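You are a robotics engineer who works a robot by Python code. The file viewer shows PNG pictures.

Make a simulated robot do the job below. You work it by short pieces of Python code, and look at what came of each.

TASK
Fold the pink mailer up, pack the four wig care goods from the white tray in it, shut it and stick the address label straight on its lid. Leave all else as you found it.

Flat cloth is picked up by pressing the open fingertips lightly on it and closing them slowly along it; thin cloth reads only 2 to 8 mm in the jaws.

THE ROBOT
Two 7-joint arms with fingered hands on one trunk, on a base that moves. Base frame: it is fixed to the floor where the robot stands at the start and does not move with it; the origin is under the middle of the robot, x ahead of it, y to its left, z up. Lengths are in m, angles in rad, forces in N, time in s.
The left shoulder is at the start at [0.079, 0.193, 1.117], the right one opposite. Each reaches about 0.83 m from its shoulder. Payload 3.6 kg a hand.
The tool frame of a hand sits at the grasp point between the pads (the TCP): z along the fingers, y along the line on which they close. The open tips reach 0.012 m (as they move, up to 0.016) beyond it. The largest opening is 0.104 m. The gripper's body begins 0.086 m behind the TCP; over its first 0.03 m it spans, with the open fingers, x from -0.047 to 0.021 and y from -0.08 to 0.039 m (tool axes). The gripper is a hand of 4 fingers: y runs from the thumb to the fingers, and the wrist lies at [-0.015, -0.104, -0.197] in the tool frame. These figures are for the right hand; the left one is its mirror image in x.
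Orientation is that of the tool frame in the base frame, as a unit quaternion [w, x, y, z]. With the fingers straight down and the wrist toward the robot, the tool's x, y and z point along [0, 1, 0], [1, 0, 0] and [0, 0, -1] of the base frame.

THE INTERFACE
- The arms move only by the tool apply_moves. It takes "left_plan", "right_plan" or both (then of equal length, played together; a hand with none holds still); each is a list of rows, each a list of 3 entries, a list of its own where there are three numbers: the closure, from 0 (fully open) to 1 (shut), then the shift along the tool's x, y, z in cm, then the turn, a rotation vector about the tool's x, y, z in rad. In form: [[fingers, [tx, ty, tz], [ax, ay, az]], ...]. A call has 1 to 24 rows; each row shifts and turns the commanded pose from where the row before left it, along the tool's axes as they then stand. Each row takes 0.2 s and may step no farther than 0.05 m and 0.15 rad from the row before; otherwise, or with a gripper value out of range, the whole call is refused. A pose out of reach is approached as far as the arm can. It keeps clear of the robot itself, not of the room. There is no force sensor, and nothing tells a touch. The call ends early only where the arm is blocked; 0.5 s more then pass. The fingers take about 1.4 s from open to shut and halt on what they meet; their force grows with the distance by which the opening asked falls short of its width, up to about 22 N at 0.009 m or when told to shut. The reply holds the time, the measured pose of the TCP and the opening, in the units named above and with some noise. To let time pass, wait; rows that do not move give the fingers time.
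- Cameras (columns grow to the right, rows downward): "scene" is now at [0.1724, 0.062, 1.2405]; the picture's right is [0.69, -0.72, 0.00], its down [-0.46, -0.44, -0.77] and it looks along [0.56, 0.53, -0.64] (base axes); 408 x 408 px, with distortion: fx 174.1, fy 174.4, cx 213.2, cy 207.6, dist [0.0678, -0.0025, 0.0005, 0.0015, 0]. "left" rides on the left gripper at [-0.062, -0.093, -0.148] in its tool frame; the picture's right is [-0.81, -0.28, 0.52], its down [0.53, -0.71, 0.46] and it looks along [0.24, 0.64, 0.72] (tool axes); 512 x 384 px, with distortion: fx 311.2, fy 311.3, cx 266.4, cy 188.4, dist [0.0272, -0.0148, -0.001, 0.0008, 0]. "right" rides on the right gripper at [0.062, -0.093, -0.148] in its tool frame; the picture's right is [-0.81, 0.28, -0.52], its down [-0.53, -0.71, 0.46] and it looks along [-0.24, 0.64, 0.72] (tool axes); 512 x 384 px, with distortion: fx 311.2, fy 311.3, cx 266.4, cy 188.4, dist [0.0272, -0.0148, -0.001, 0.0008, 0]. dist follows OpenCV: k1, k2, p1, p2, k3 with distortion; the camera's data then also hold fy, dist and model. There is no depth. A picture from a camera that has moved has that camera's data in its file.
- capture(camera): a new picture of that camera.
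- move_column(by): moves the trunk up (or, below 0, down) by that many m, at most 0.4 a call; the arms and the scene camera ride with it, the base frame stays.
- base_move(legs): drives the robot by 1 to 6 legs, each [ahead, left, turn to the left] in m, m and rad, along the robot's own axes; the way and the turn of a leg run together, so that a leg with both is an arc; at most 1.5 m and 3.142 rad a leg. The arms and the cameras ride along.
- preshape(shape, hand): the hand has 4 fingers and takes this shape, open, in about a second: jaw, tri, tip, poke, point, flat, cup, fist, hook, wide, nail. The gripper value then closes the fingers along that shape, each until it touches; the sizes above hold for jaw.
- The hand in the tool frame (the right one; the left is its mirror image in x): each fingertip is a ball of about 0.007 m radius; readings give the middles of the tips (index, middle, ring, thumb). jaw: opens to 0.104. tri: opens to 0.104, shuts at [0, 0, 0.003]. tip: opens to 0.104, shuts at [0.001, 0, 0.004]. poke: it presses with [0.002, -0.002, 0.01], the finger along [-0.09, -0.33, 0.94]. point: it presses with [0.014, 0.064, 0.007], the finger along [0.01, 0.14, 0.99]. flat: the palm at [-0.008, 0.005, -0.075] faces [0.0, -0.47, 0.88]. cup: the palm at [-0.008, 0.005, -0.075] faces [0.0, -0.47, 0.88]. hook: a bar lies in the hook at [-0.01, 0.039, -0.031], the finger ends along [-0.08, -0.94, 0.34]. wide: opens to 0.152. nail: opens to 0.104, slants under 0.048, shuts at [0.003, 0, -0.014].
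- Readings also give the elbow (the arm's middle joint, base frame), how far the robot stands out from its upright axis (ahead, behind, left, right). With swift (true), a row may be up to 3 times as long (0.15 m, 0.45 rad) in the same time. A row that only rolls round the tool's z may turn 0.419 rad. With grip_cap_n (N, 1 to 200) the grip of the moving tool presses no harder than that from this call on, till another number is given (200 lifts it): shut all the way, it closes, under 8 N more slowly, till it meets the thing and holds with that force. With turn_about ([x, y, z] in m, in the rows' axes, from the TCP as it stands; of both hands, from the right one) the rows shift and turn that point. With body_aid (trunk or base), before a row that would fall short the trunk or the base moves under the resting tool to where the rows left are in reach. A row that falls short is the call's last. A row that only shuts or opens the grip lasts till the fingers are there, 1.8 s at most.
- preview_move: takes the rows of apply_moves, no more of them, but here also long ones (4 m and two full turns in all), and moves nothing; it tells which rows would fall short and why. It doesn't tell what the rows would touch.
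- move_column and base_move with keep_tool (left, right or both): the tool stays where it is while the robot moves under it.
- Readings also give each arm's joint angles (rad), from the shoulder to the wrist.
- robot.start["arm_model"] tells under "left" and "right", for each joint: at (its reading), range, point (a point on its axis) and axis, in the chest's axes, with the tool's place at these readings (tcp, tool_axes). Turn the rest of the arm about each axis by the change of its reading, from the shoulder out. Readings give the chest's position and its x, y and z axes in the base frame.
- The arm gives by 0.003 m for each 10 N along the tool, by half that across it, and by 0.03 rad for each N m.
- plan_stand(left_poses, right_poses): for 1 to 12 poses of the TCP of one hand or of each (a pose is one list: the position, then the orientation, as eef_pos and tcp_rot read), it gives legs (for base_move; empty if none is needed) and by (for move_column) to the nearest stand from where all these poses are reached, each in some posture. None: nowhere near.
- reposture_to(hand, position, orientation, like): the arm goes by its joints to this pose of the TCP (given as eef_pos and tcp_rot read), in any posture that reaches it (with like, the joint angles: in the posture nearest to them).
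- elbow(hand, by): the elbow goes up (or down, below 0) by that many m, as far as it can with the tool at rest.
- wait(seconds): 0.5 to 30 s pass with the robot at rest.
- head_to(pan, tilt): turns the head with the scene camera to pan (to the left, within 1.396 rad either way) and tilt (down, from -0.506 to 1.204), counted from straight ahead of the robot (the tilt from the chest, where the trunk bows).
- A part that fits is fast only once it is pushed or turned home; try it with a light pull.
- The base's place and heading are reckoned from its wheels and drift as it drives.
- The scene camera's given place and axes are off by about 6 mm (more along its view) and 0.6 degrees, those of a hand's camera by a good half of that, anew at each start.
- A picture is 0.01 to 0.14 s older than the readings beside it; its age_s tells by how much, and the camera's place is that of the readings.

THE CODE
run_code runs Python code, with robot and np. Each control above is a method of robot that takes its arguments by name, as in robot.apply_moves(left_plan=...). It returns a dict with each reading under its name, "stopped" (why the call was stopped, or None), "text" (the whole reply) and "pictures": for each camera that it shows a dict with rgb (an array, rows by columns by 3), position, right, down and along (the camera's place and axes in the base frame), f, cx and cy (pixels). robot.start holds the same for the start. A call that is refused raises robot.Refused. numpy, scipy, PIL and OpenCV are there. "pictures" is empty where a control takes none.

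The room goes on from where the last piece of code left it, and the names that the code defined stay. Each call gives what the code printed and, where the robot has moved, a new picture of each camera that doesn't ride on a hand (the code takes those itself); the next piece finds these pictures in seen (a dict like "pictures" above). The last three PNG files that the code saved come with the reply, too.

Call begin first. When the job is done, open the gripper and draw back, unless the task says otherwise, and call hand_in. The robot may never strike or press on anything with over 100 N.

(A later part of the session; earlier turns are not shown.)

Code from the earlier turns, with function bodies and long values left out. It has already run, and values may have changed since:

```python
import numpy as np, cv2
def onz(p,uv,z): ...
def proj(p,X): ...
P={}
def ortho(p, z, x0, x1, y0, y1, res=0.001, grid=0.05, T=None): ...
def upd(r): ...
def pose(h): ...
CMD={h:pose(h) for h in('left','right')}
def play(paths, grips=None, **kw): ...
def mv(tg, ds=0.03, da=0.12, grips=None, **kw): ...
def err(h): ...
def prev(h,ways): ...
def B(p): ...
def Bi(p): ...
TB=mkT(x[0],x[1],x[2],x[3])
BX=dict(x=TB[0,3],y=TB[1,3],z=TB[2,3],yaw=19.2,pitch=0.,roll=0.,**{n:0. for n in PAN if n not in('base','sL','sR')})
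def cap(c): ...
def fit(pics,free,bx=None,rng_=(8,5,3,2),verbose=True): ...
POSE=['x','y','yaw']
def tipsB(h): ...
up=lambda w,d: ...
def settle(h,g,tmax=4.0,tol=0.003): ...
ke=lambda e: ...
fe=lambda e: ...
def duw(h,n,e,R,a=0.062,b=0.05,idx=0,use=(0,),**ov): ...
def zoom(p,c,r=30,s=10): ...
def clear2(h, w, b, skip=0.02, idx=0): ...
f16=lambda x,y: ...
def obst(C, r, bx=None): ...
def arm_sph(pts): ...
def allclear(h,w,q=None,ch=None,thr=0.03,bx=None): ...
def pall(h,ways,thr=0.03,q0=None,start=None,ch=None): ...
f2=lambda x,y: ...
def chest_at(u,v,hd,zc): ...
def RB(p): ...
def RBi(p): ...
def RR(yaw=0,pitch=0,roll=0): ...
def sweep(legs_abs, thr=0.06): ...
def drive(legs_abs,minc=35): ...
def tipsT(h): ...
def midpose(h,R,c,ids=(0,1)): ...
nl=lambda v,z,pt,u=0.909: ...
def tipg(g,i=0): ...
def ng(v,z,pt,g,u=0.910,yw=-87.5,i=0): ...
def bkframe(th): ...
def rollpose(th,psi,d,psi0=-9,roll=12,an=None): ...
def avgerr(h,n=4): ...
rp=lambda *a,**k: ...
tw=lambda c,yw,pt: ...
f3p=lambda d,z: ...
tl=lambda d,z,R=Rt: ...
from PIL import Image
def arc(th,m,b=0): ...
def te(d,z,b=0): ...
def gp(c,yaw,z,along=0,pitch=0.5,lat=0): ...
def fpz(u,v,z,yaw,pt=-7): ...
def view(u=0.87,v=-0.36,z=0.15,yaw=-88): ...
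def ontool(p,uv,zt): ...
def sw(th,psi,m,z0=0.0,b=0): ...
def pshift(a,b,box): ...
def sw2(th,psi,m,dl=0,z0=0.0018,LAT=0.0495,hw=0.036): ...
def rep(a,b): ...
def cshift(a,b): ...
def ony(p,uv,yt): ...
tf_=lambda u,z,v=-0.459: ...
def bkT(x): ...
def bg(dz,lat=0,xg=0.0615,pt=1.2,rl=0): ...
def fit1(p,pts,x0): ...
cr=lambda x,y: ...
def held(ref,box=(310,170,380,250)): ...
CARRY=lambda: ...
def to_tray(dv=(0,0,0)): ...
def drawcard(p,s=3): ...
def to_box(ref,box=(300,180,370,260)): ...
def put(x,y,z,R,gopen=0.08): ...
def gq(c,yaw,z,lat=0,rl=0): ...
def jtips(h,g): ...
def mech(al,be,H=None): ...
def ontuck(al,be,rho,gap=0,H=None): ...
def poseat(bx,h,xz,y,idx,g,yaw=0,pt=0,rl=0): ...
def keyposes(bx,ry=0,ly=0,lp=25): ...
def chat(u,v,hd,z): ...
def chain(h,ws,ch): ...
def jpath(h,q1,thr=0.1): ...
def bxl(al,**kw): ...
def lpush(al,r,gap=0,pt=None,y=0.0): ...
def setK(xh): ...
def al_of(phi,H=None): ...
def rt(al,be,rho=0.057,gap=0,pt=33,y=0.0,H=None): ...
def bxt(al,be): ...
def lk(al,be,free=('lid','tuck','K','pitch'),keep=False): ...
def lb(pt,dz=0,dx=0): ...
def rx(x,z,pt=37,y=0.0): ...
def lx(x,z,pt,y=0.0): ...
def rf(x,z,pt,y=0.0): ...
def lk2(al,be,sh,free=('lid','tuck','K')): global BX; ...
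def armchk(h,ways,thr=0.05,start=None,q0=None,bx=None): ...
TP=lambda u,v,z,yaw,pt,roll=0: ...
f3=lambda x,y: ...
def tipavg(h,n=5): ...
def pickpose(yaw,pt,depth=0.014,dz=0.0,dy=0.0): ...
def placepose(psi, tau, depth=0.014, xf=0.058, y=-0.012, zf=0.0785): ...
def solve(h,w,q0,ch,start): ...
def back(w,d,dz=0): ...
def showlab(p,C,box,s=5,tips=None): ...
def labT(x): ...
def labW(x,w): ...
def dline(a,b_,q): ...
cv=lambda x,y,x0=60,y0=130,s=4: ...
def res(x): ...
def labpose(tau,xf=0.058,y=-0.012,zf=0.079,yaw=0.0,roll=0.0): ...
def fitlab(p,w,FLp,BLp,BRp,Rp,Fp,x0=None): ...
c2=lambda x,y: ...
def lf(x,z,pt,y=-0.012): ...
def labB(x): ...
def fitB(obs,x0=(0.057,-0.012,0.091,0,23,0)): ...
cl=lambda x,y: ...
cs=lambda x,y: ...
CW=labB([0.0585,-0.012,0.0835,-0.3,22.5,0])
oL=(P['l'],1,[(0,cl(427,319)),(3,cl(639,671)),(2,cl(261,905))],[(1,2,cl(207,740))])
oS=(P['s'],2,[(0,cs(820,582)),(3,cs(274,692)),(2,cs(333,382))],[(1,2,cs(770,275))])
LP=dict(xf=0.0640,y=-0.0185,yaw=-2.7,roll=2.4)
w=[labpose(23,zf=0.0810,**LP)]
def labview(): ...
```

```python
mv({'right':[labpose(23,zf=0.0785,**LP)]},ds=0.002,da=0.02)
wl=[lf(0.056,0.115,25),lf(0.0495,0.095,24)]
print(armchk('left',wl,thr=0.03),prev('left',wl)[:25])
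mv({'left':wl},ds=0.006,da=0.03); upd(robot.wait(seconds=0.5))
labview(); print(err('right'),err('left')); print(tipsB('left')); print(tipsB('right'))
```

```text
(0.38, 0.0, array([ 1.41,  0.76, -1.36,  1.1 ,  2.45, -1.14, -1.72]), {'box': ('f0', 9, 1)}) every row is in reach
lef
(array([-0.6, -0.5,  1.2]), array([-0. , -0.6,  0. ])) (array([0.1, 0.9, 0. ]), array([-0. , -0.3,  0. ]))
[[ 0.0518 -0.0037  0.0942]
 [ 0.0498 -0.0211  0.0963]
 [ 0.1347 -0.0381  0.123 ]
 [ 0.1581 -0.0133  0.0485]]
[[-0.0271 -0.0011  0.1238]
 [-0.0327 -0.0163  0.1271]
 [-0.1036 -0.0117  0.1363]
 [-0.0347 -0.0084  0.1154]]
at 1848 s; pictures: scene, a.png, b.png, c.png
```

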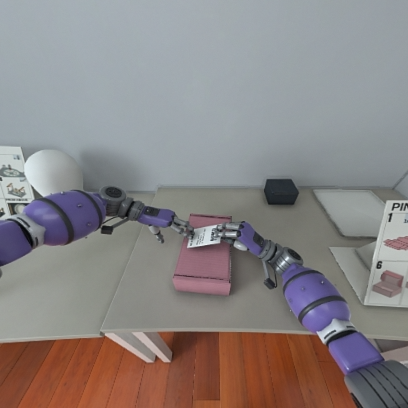

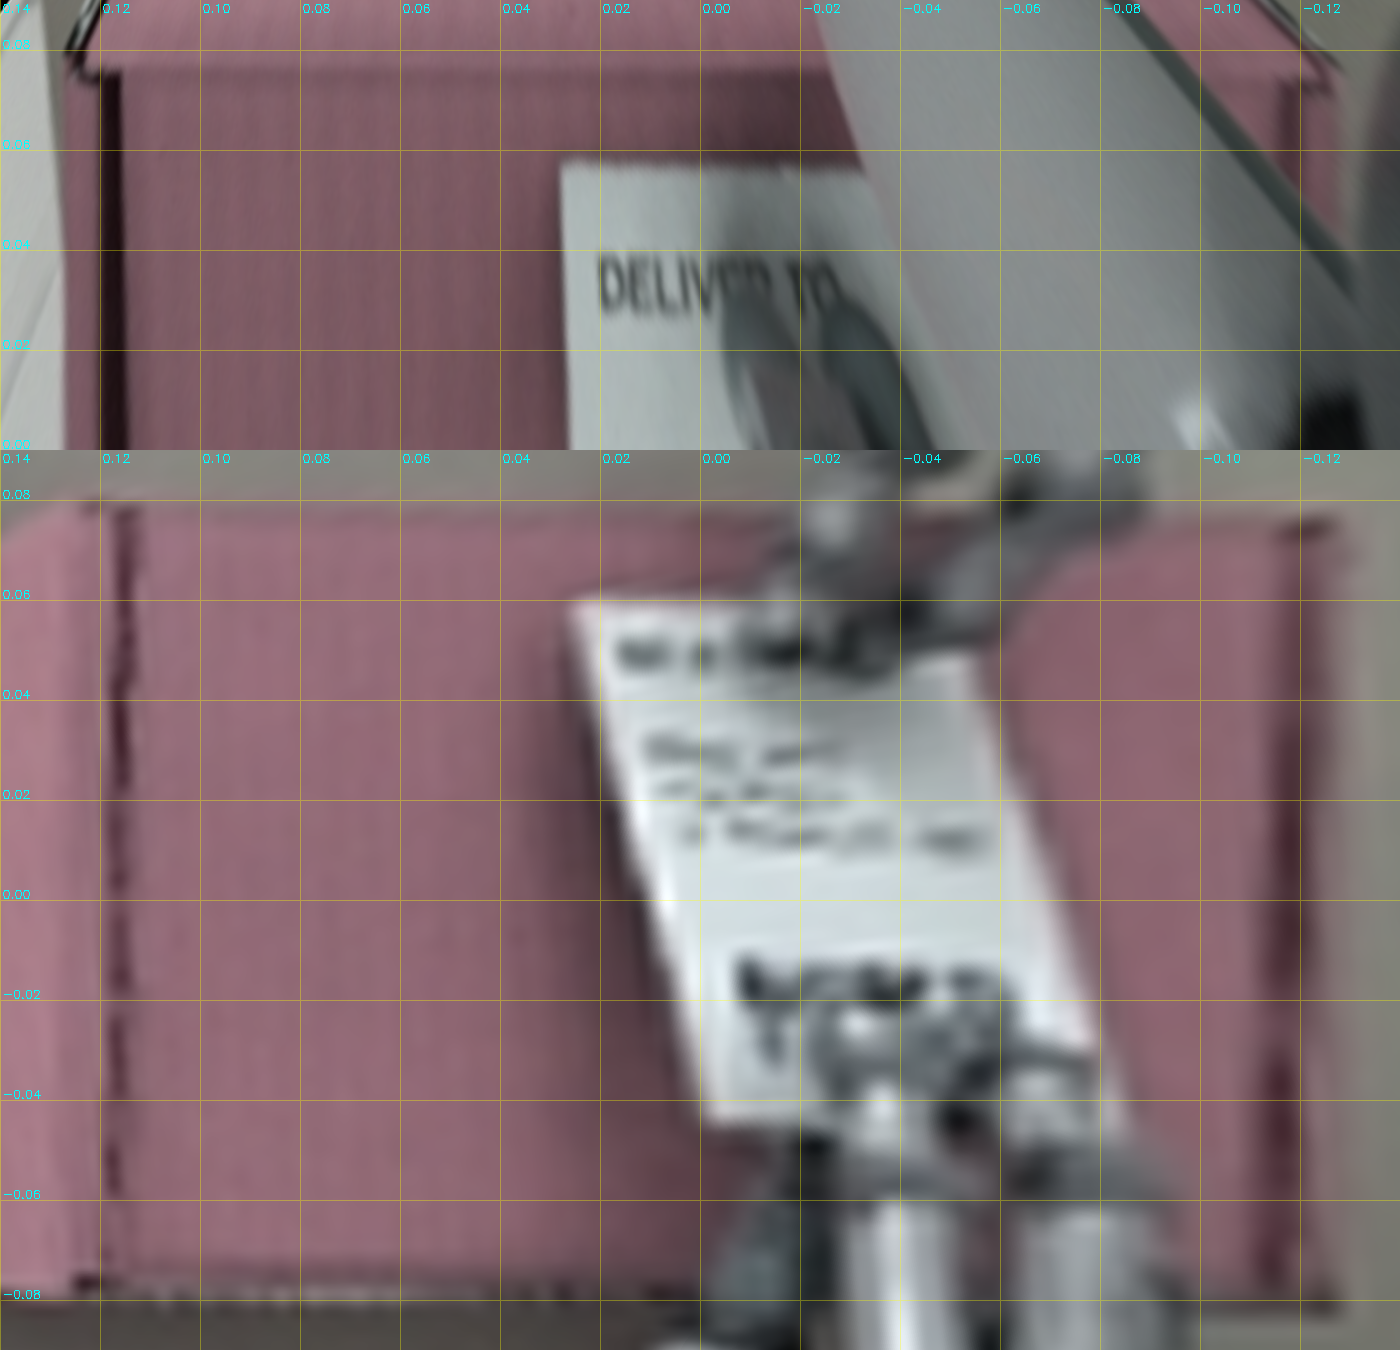

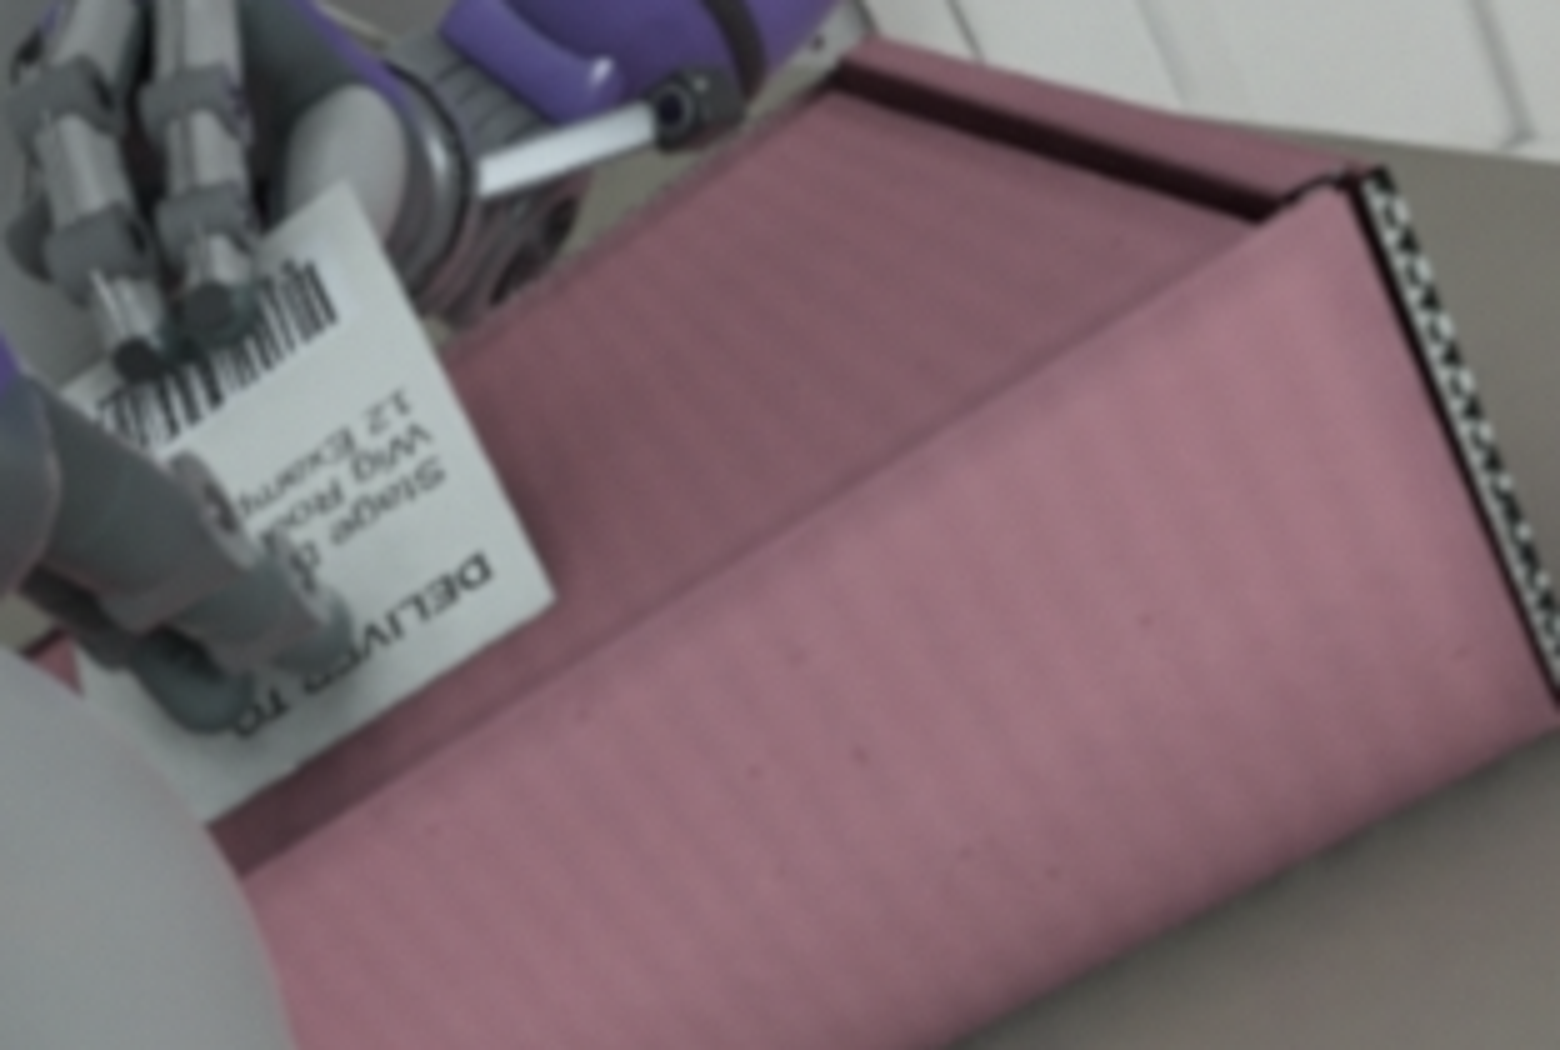

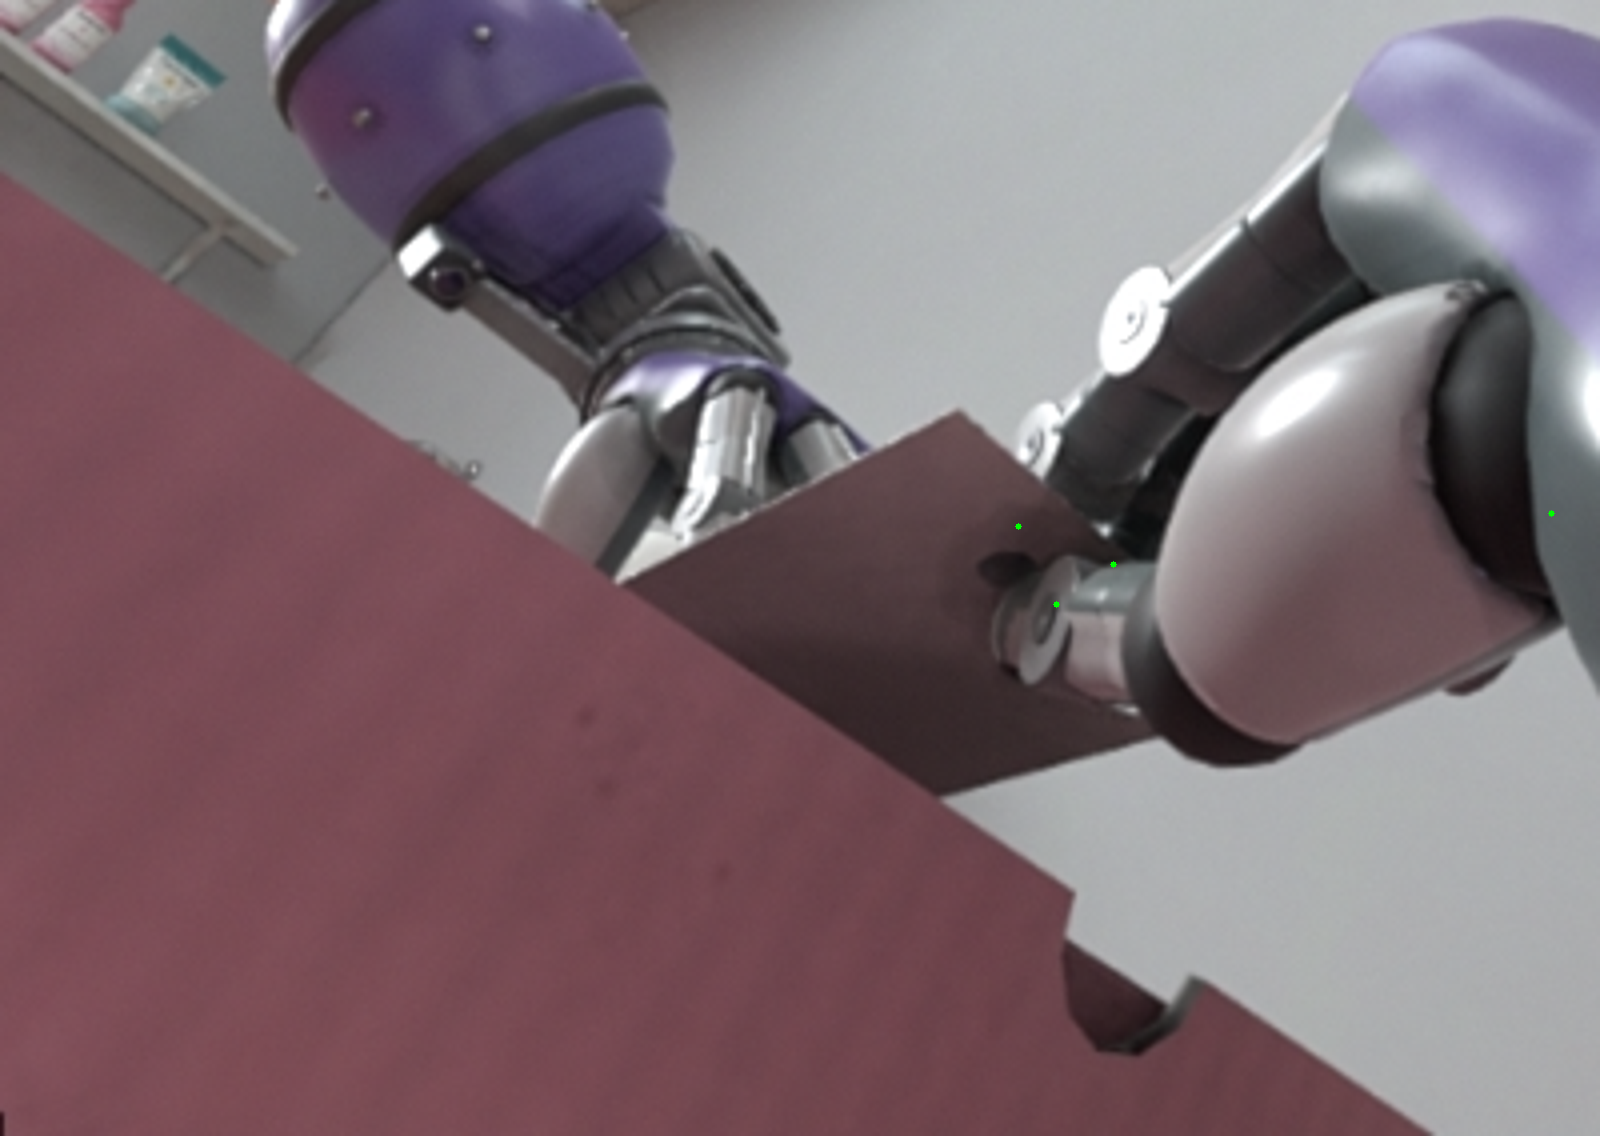

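```python
so=lambda x,y:proj(P['s'],B([x,y,0.0805]))[0]
oL=(P['l'],1,[(0,cl(343,180)),(3,cl(557,597))],[(2,3,cl(207,822)),(0,1,cl(65,381)),(1,2,cl(80,690))])
oS=(P['s'],2,[(0,so(-0.0445,0.0)),(3,so(0.0603,0.0262))],[(1,2,so(0.045,-0.0555)),(1,2,so(-0.02,-0.0765))])
oR=(P['r'],1,[(0,c2(958,410))],[(0,3,c2(630,577)),(1,2,c2(940,797)),(1,2,c2(1150,740)),(0,1,c2(1120,556))])
for nm,o in (('L',[oL]),('LS',[oL,oS]),('LSR',[oL,oS,oR])): print(nm,end=' '); x=fitB(o); print('   edge yaw',round(x[3]-np.sin(np.radians(x[4]))*x[5],2))
for ps in ([P['s']],[P['l']],[P['s'],P['l']]):
    b=fit(ps,POSE,dict(BX),rng_=(4,3,2)); print('shift',np.round(Bi([b['x'],b['y'],BX['z']])[:2],4),round(b['yaw']-BX['yaw'],2))
```

```text
L [ 0.0534 -0.0108  0.0794] [-1.  23.5 -1. ] [-0.3 -0.3  0.3  0.3  0.4  0.4 -0. ]
   edge yaw -0.63
LS [ 0.0595 -0.0102  0.082 ] [-1.4 22.3 -0.1] [ 0.5 -1.2  0.1  0.3 -0.1  1.  -1.2  1.3 -0.6 -0.5  0.7  0.2 -0.3]
   edge yaw -1.42
LSR [ 0.0582 -0.0118  0.0805] [-1.5 21.4 -0.7] [ 1.4  2.7 -0.7  2.9 -1.   3.8 -1.4  2.6  0.1  0.7  0.6  0.2  0.2  0.8
 -1.3 -2.7 -1.4  0.2  2.6]
   edge yaw -1.25
{'x': 0.4295, 'y': 0.5466, 'yaw': 117.1} n 270 med 0.27
shift [ 0.0012 -0.0001] -0.39
{'x': 0.4279, 'y': 0.5451, 'yaw': 117.3} n 134 med 0.43
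shift [0.0006 0.002 ] -0.22
{'x': 0.4279, 'y': 0.5453, 'yaw': 117.3} n 402 med 0.44
shift [0.0008 0.0019] -0.19
at 1848 s; pictures: none, as the robot has not moved
```

```python
mv({'right':[labpose(23,zf=0.0810,**LP)]},ds=0.002,da=0.02)
LP=dict(xf=0.0635,y=-0.0185,yaw=-1.9,roll=2.4)
mv({'right':[labpose(23,zf=0.0810,**LP)]},ds=0.002,da=0.02)
mv({'right':[labpose(23,zf=0.0785,**LP)]},ds=0.001,da=0.02)
mv({'left':[lf(0.0495,0.0875,24)]},ds=0.0015,da=0.03); upd(robot.wait(seconds=0.5))
labview(); print(err('right'),err('left')); print(tipsB('left')); print(tipsB('right'))
```

```text
(array([-0.9, -1.7,  0. ]), array([-0. , -0.6, -0.2])) (array([0.4, 1.1, 2.4]), array([-0.7, -1. ,  0.1]))
[[ 0.0516 -0.0039  0.0905]
 [ 0.0489 -0.0232  0.0933]
 [ 0.1356 -0.0382  0.1176]
 [ 0.1577 -0.0137  0.0426]]
[[-0.0287 -0.0017  0.1226]
 [-0.0342 -0.0169  0.1259]
 [-0.1052 -0.0131  0.1351]
 [-0.0356 -0.0071  0.1135]]
at 1852 s; pictures: scene, a.png, b.png, c.png
```

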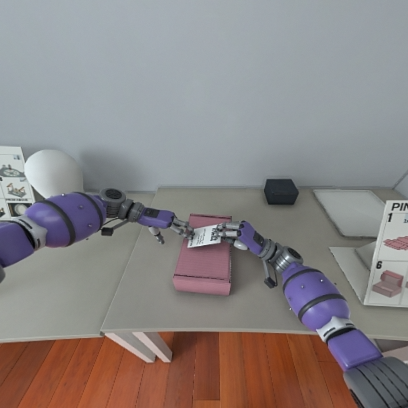

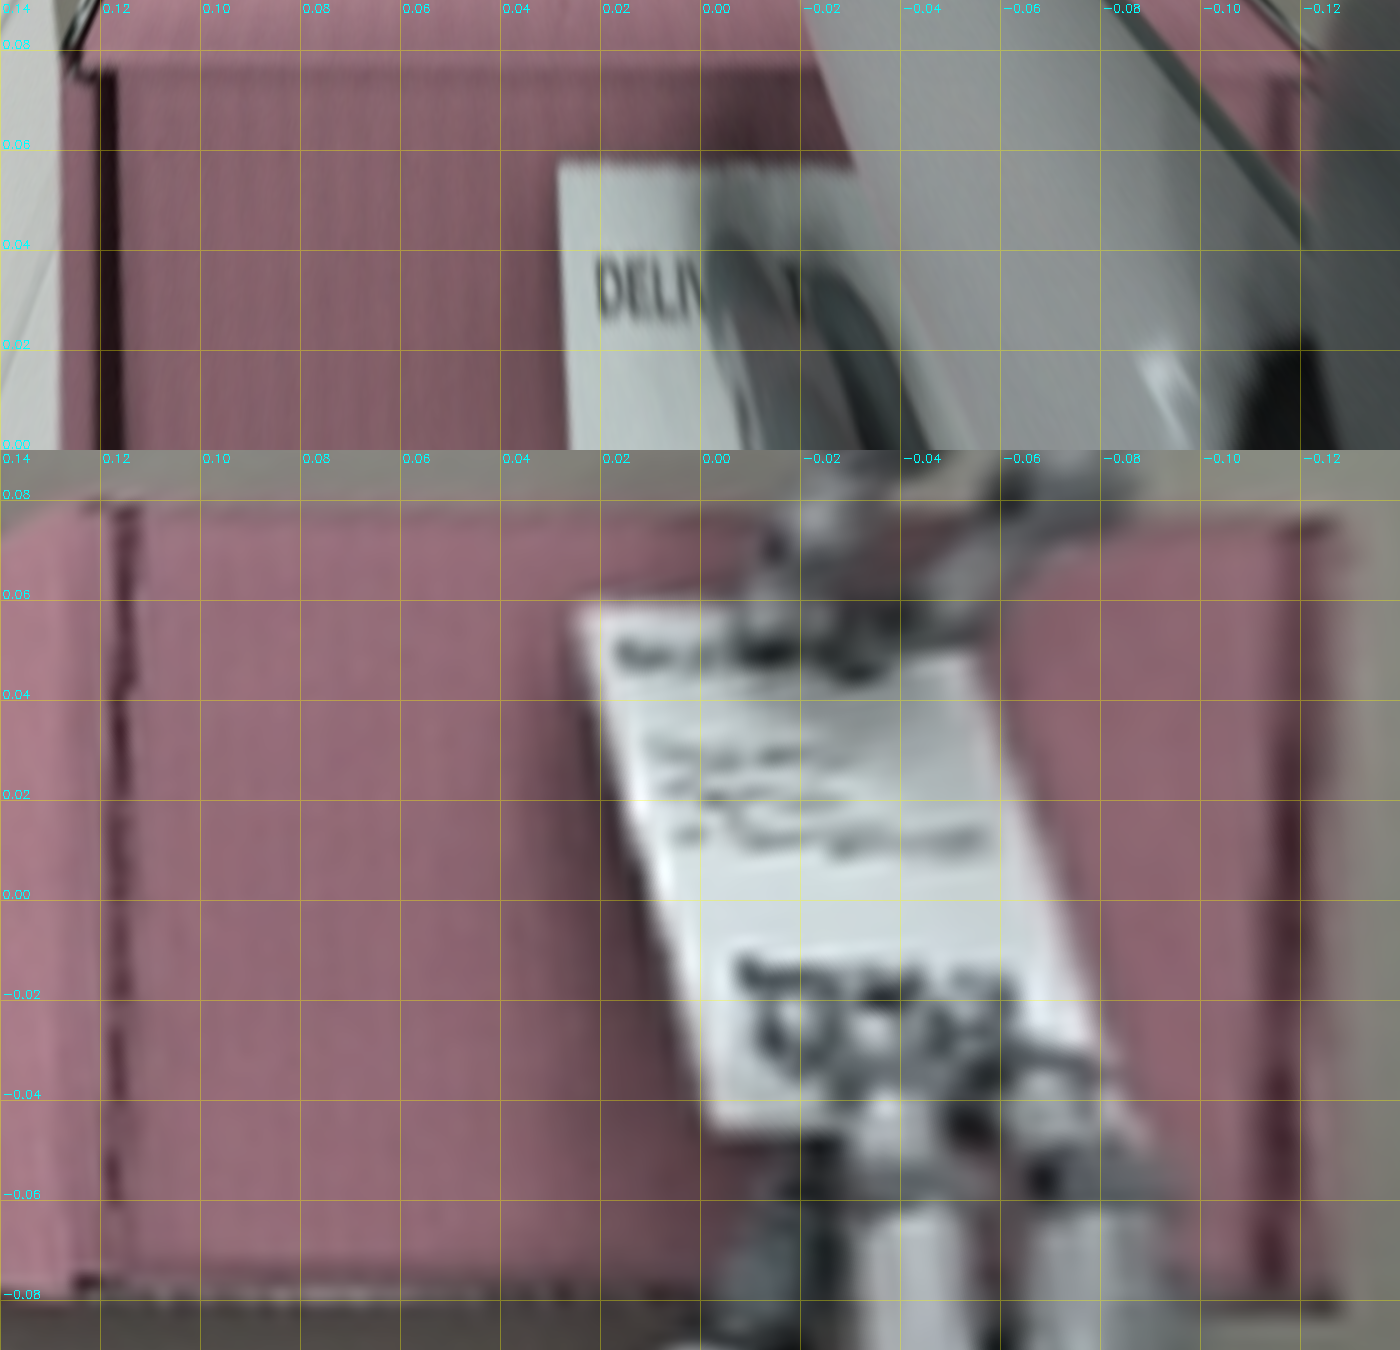

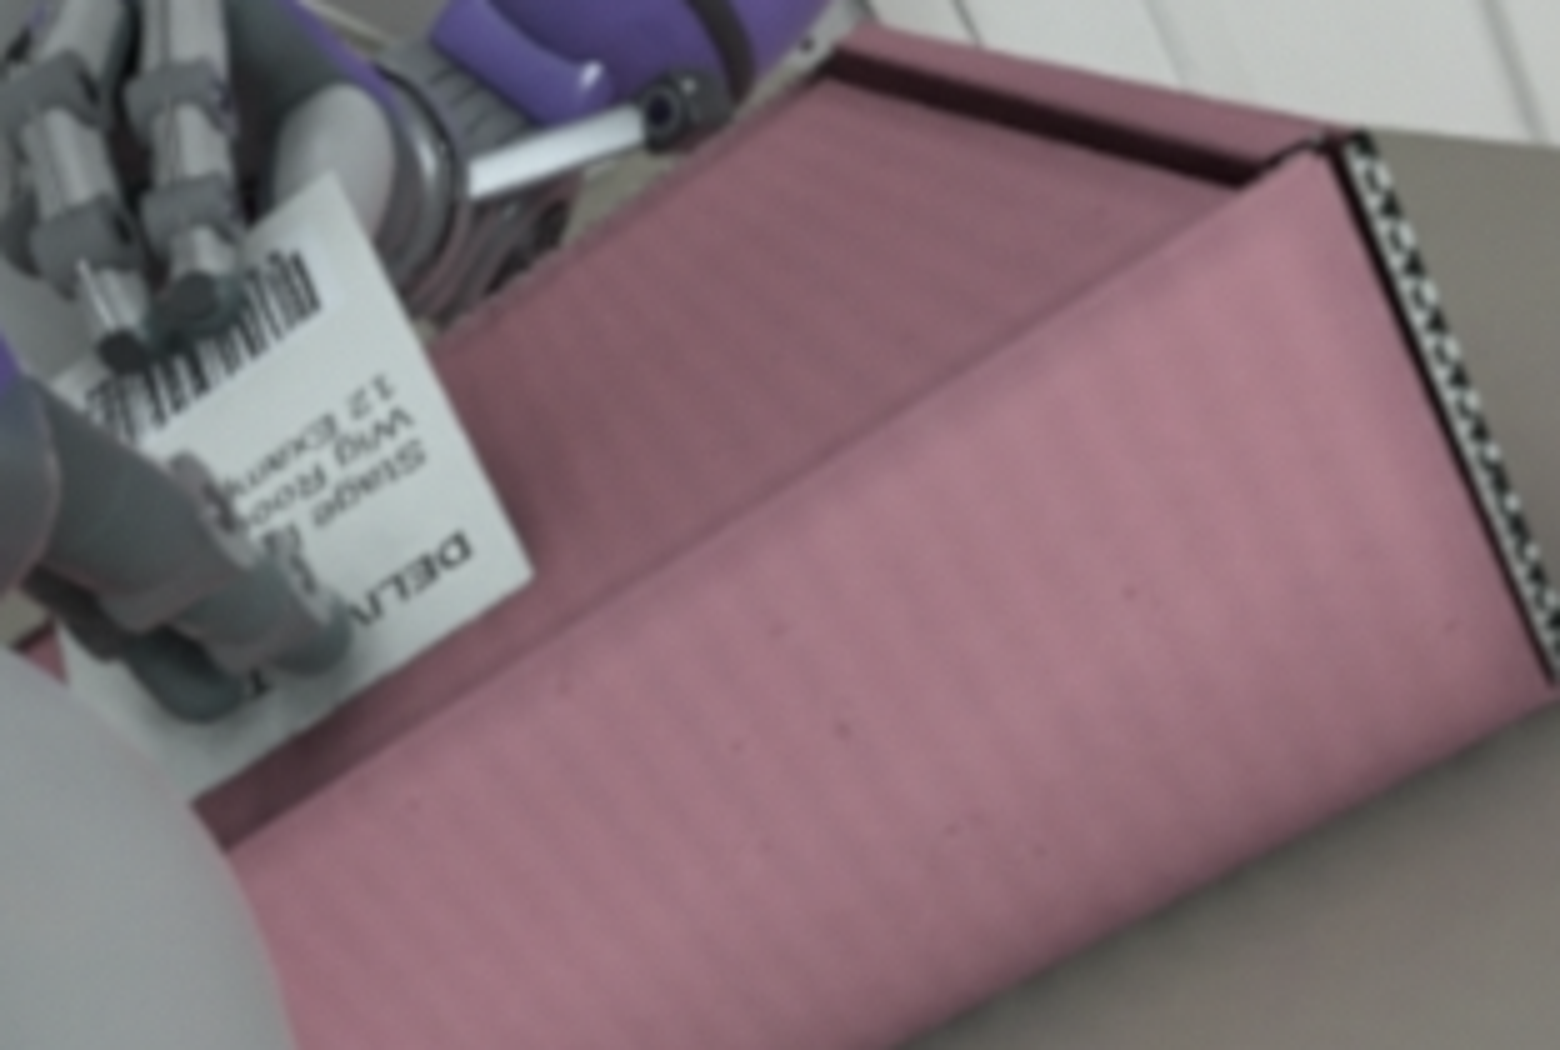

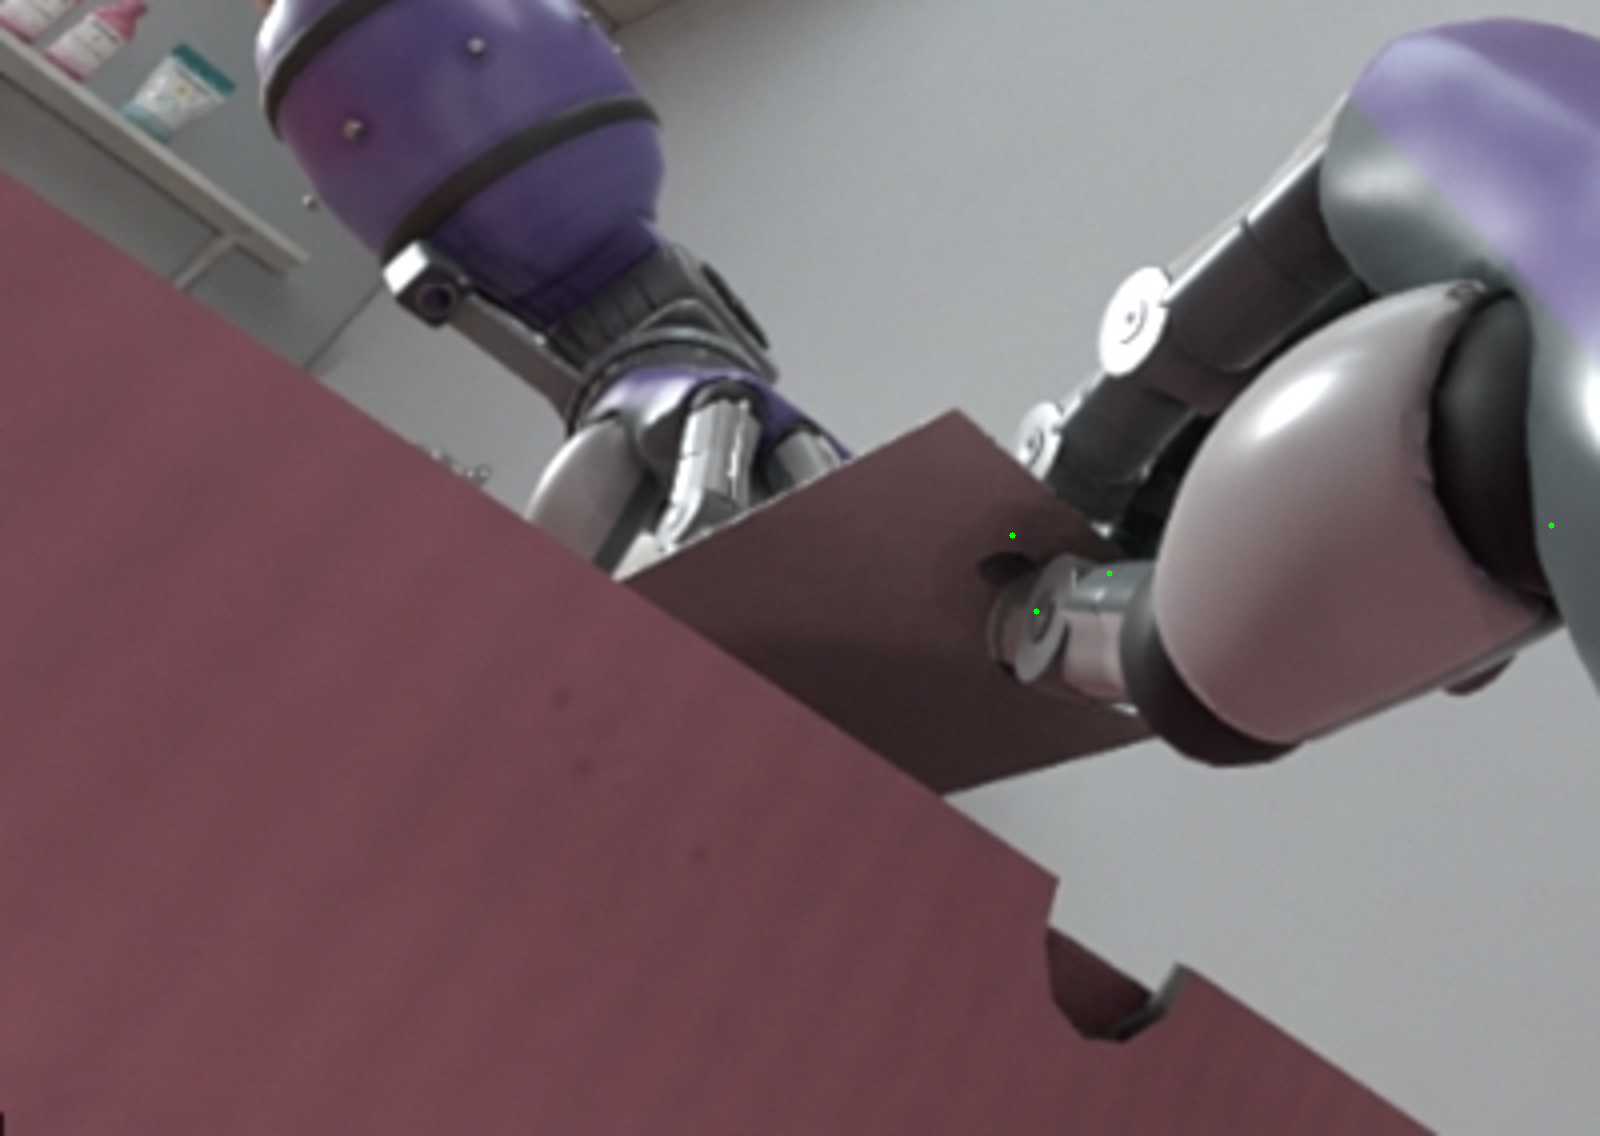

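```python
W0=CMD['right']
play({'right':[up(W0,0.001),up(W0,0.002),up(W0,0.003),up(W0,0.003)]},{'right':[0.94,0.92,0.90,0.90]})
upd(robot.wait(seconds=0.5))
labview(); print(err('right'),err('left')); print(tipsB('left')); print(tipsB('right')); print(allclear('right',pose('right'),thr=0.03))
```

```text
(array([ 1.2, -1.2,  0.6]), array([ 0. , -0.4,  0. ])) (array([1.3, 2.8, 2.9]), array([-0.6, -1. ,  0.1]))
[[ 0.0527 -0.0055  0.0909]
 [ 0.0506 -0.0241  0.0916]
 [ 0.1366 -0.0397  0.1182]
 [ 0.1588 -0.0153  0.0432]]
[[-0.0272 -0.0038  0.1338]
 [-0.0328 -0.0189  0.1348]
 [-0.0969 -0.0177  0.1333]
 [-0.0388 -0.0105  0.1076]]
{'box': ('th', 7)}
at 1854 s; pictures: scene, a.png, b.png, c.png
```

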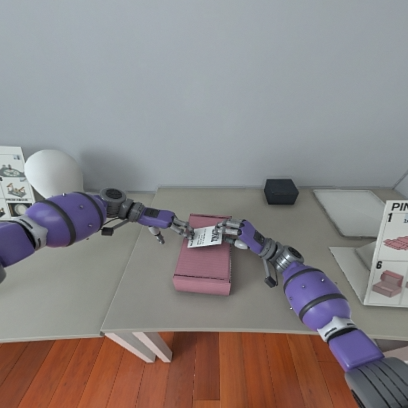

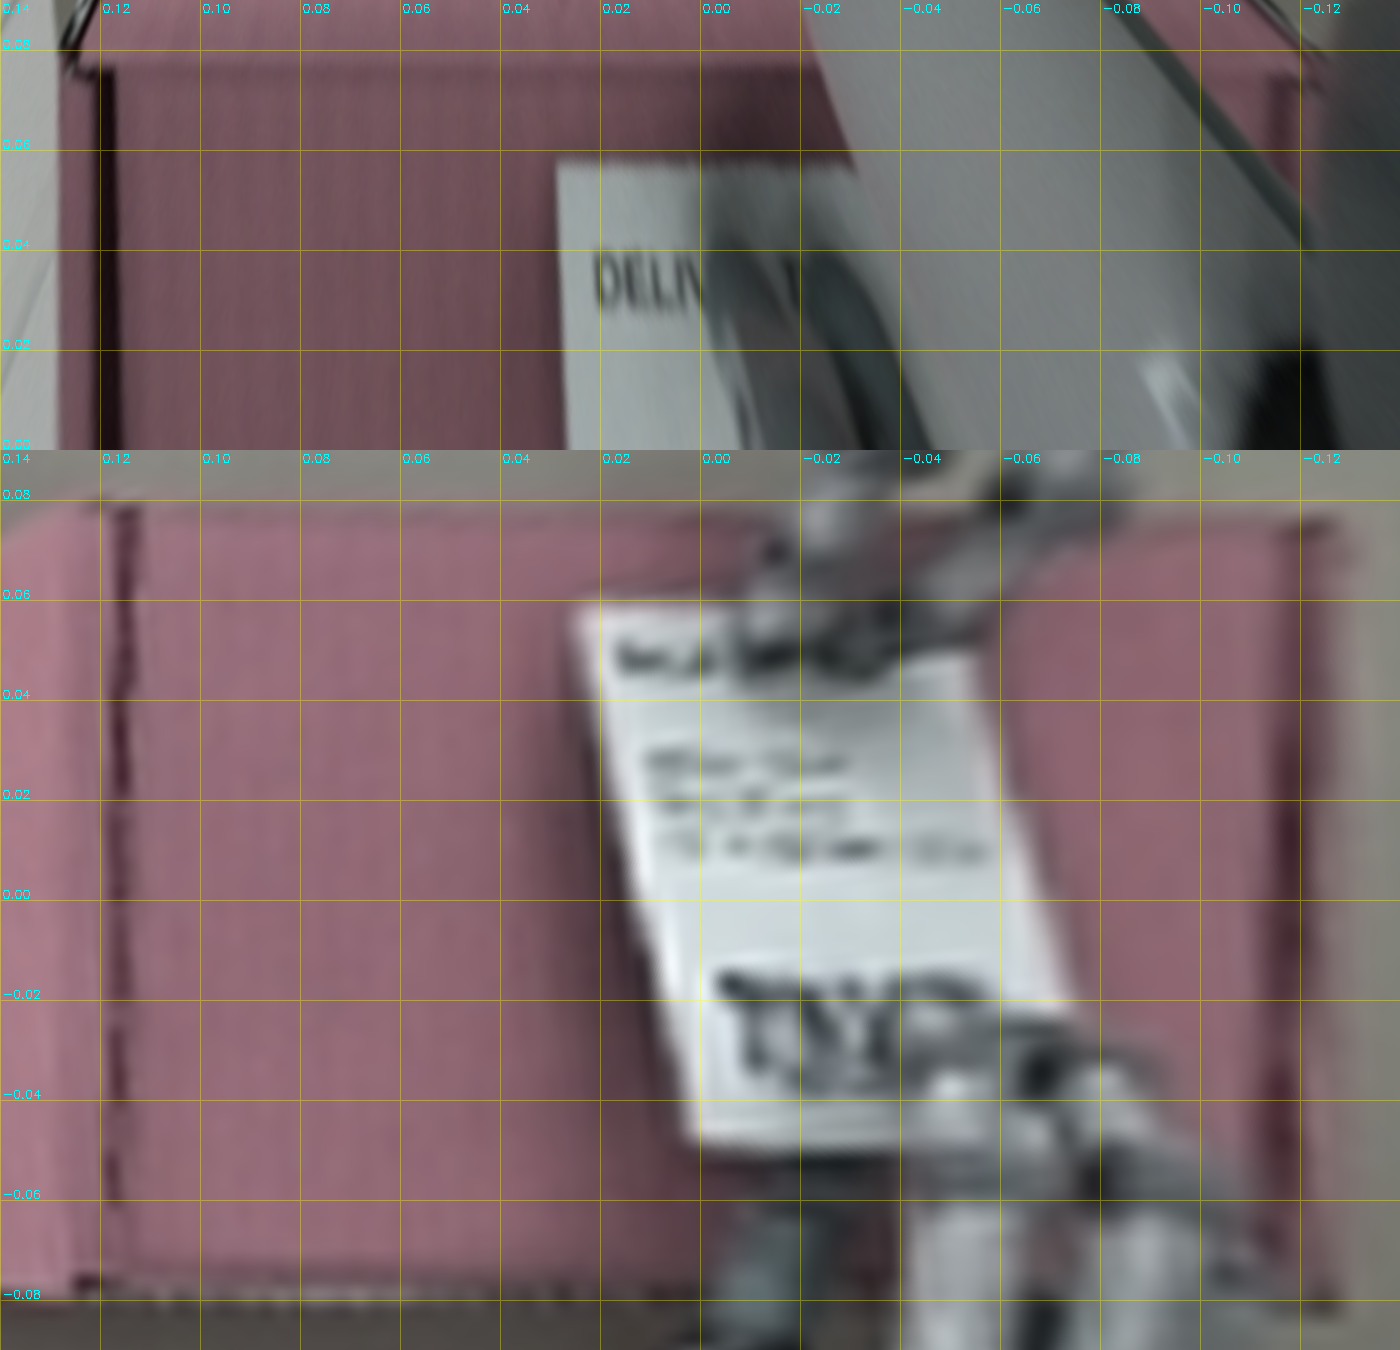

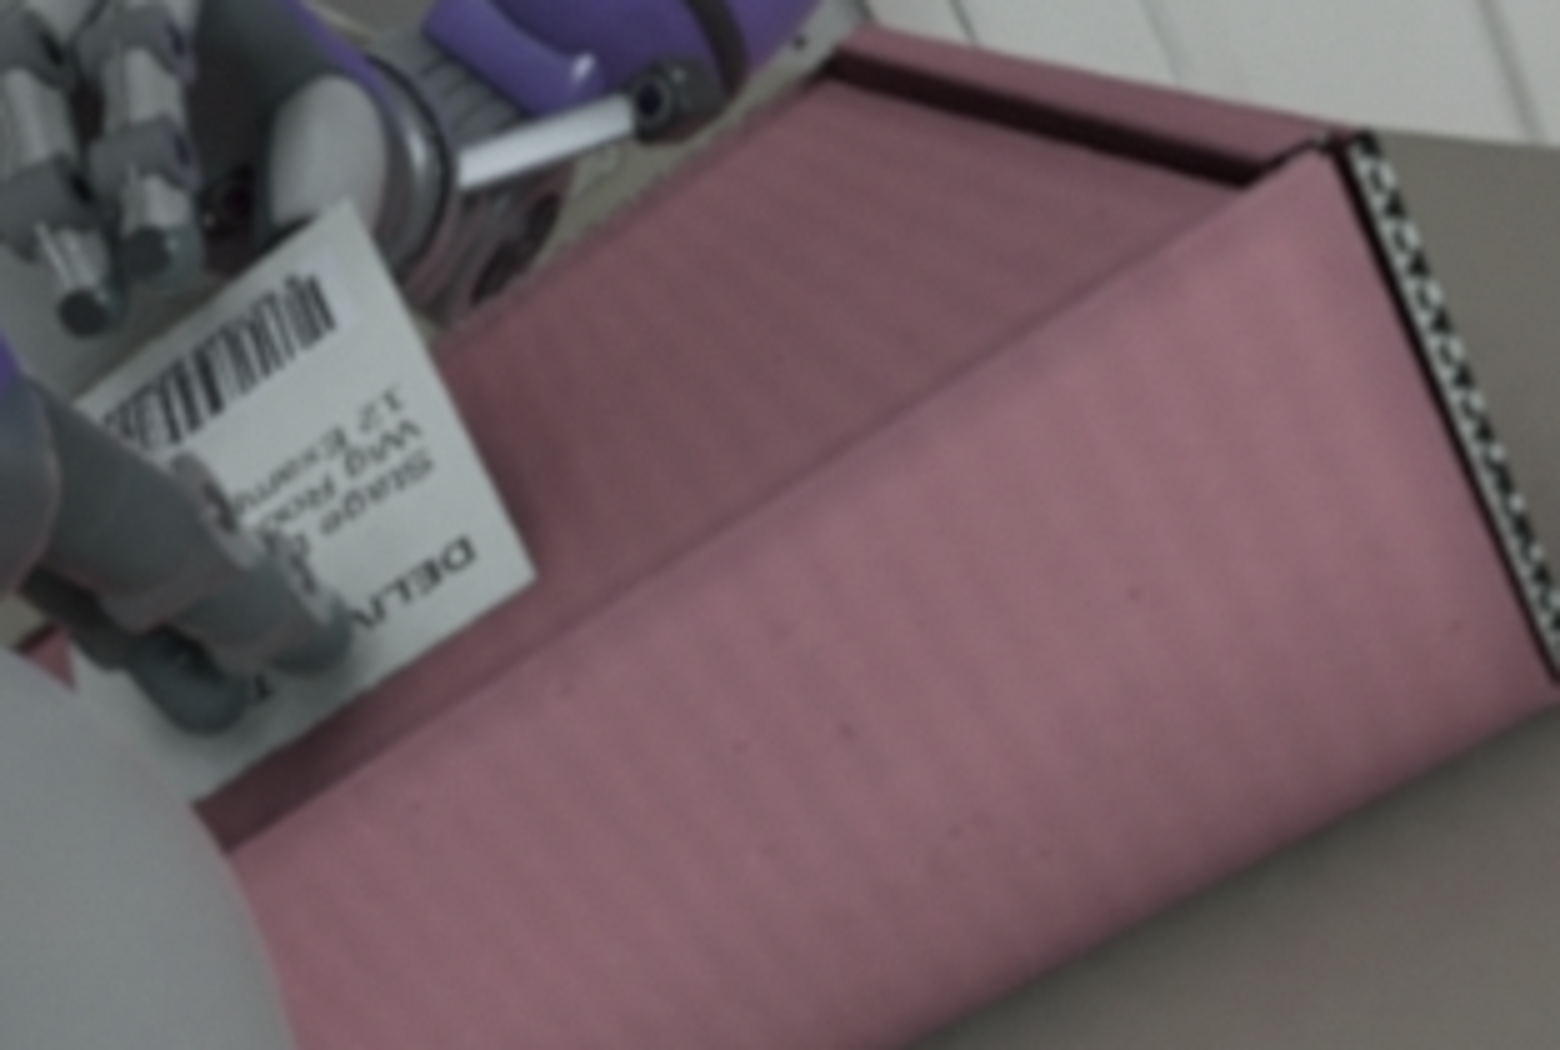

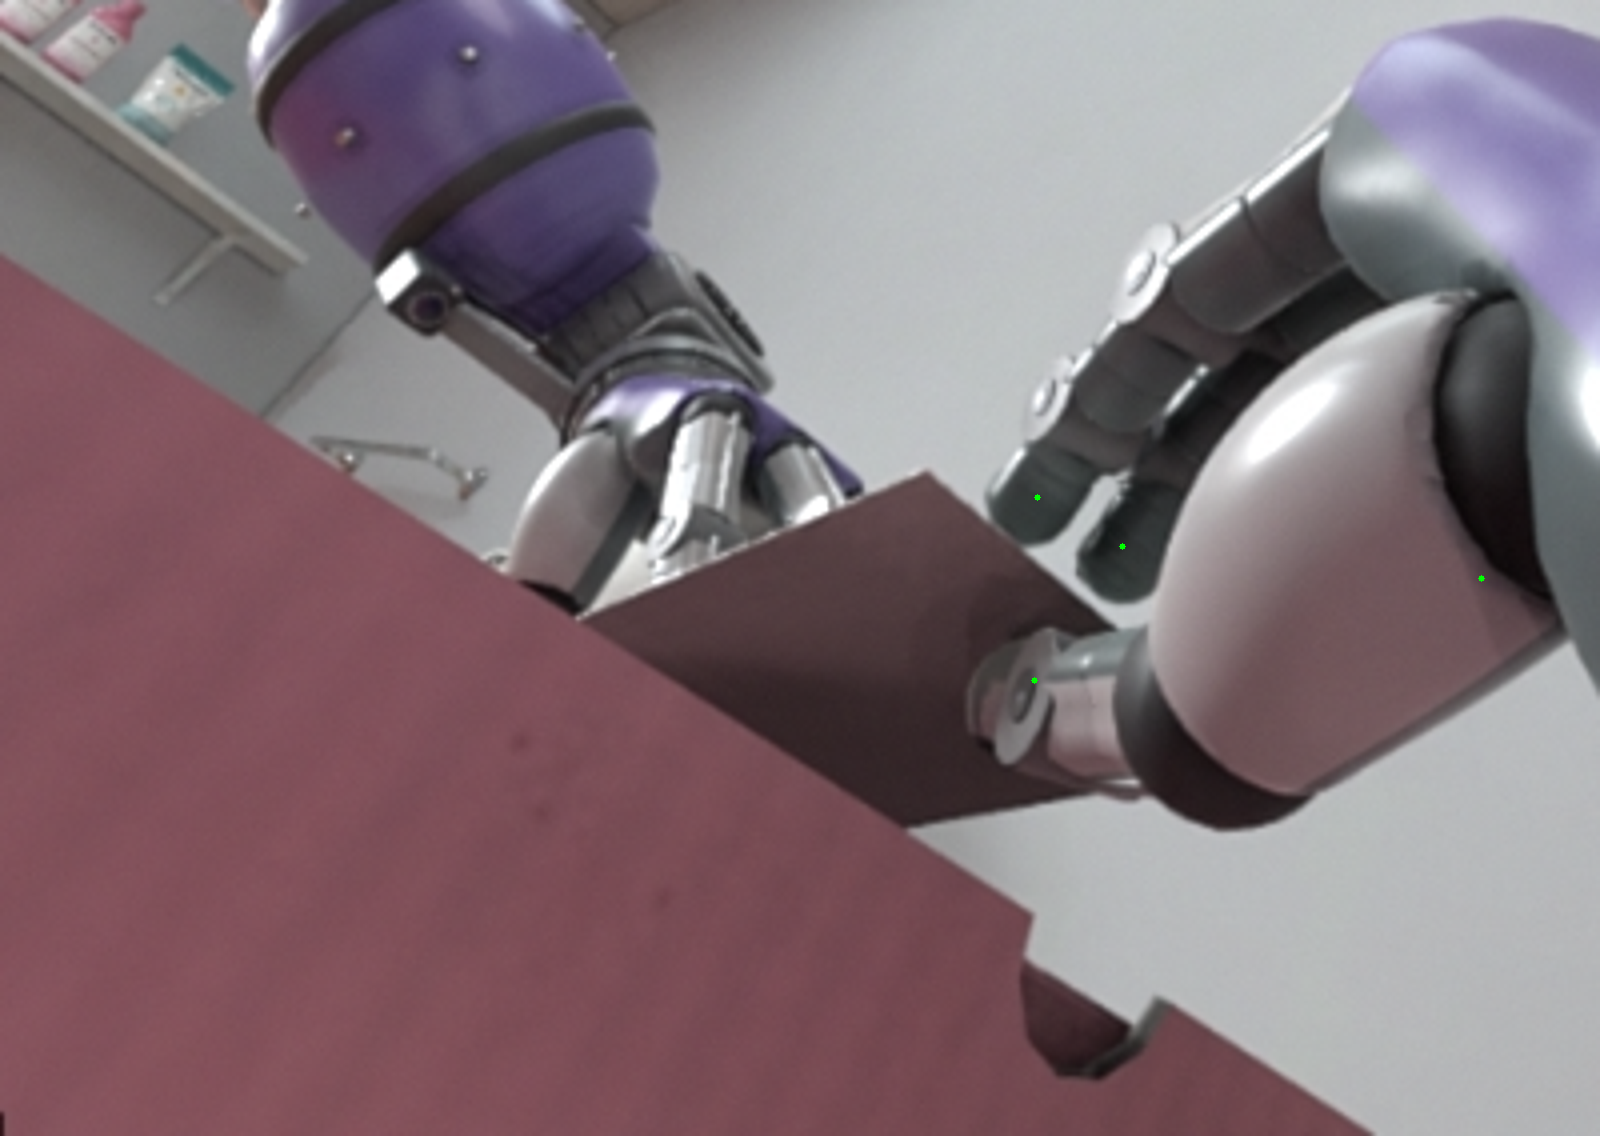

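```python
W1=CMD['right']; XB=TB[:3,0]
off=lambda dx,dz:(W1[0]+XB*dx+[0,0,dz],W1[1])
wr=[off(-0.010,-0.003),off(-0.020,-0.007),off(-0.034,-0.009)]
print(armchk('right',wr,thr=0.04)); print([allclear('right',w,thr=0.02) for w in wr])
wl=[lf(0.0495,0.087,24),lf(0.0495,0.086,24),lf(0.0495,0.085,24)]
mv({'right':wr,'left':wl},ds=0.0015,da=0.02); upd(robot.wait(seconds=0.5))
labview(); print(err('right'),err('left')); print(tipsB('left')); print(tipsB('right'))
```

```text
(0.69, 0.0, array([ 0.72,  0.32, -0.4 ,  1.09, -0.63,  1.22,  1.09]), {'table': ('fore', 24, 2), 'box': ('th', 8, 0)})
[{'box': ('th', 8)}, {'box': ('th', 8)}, {'box': ('th', 8)}]
(array([1.2, 0.1, 0.9]), array([ 0. , -0.4,  0. ])) (array([1.5, 2.7, 1.3]), array([-0.2, -0.7,  0.2]))
[[ 0.0509 -0.0061  0.0884]
 [ 0.0503 -0.0238  0.0866]
 [ 0.136  -0.0399  0.1143]
 [ 0.1589 -0.0154  0.0395]]
[[-0.0601 -0.0044  0.1251]
 [-0.0657 -0.0194  0.1261]
 [-0.1298 -0.0182  0.1246]
 [-0.07   -0.0117  0.1019]]
at 1860 s; pictures: scene, a.png, b.png, c.png
```

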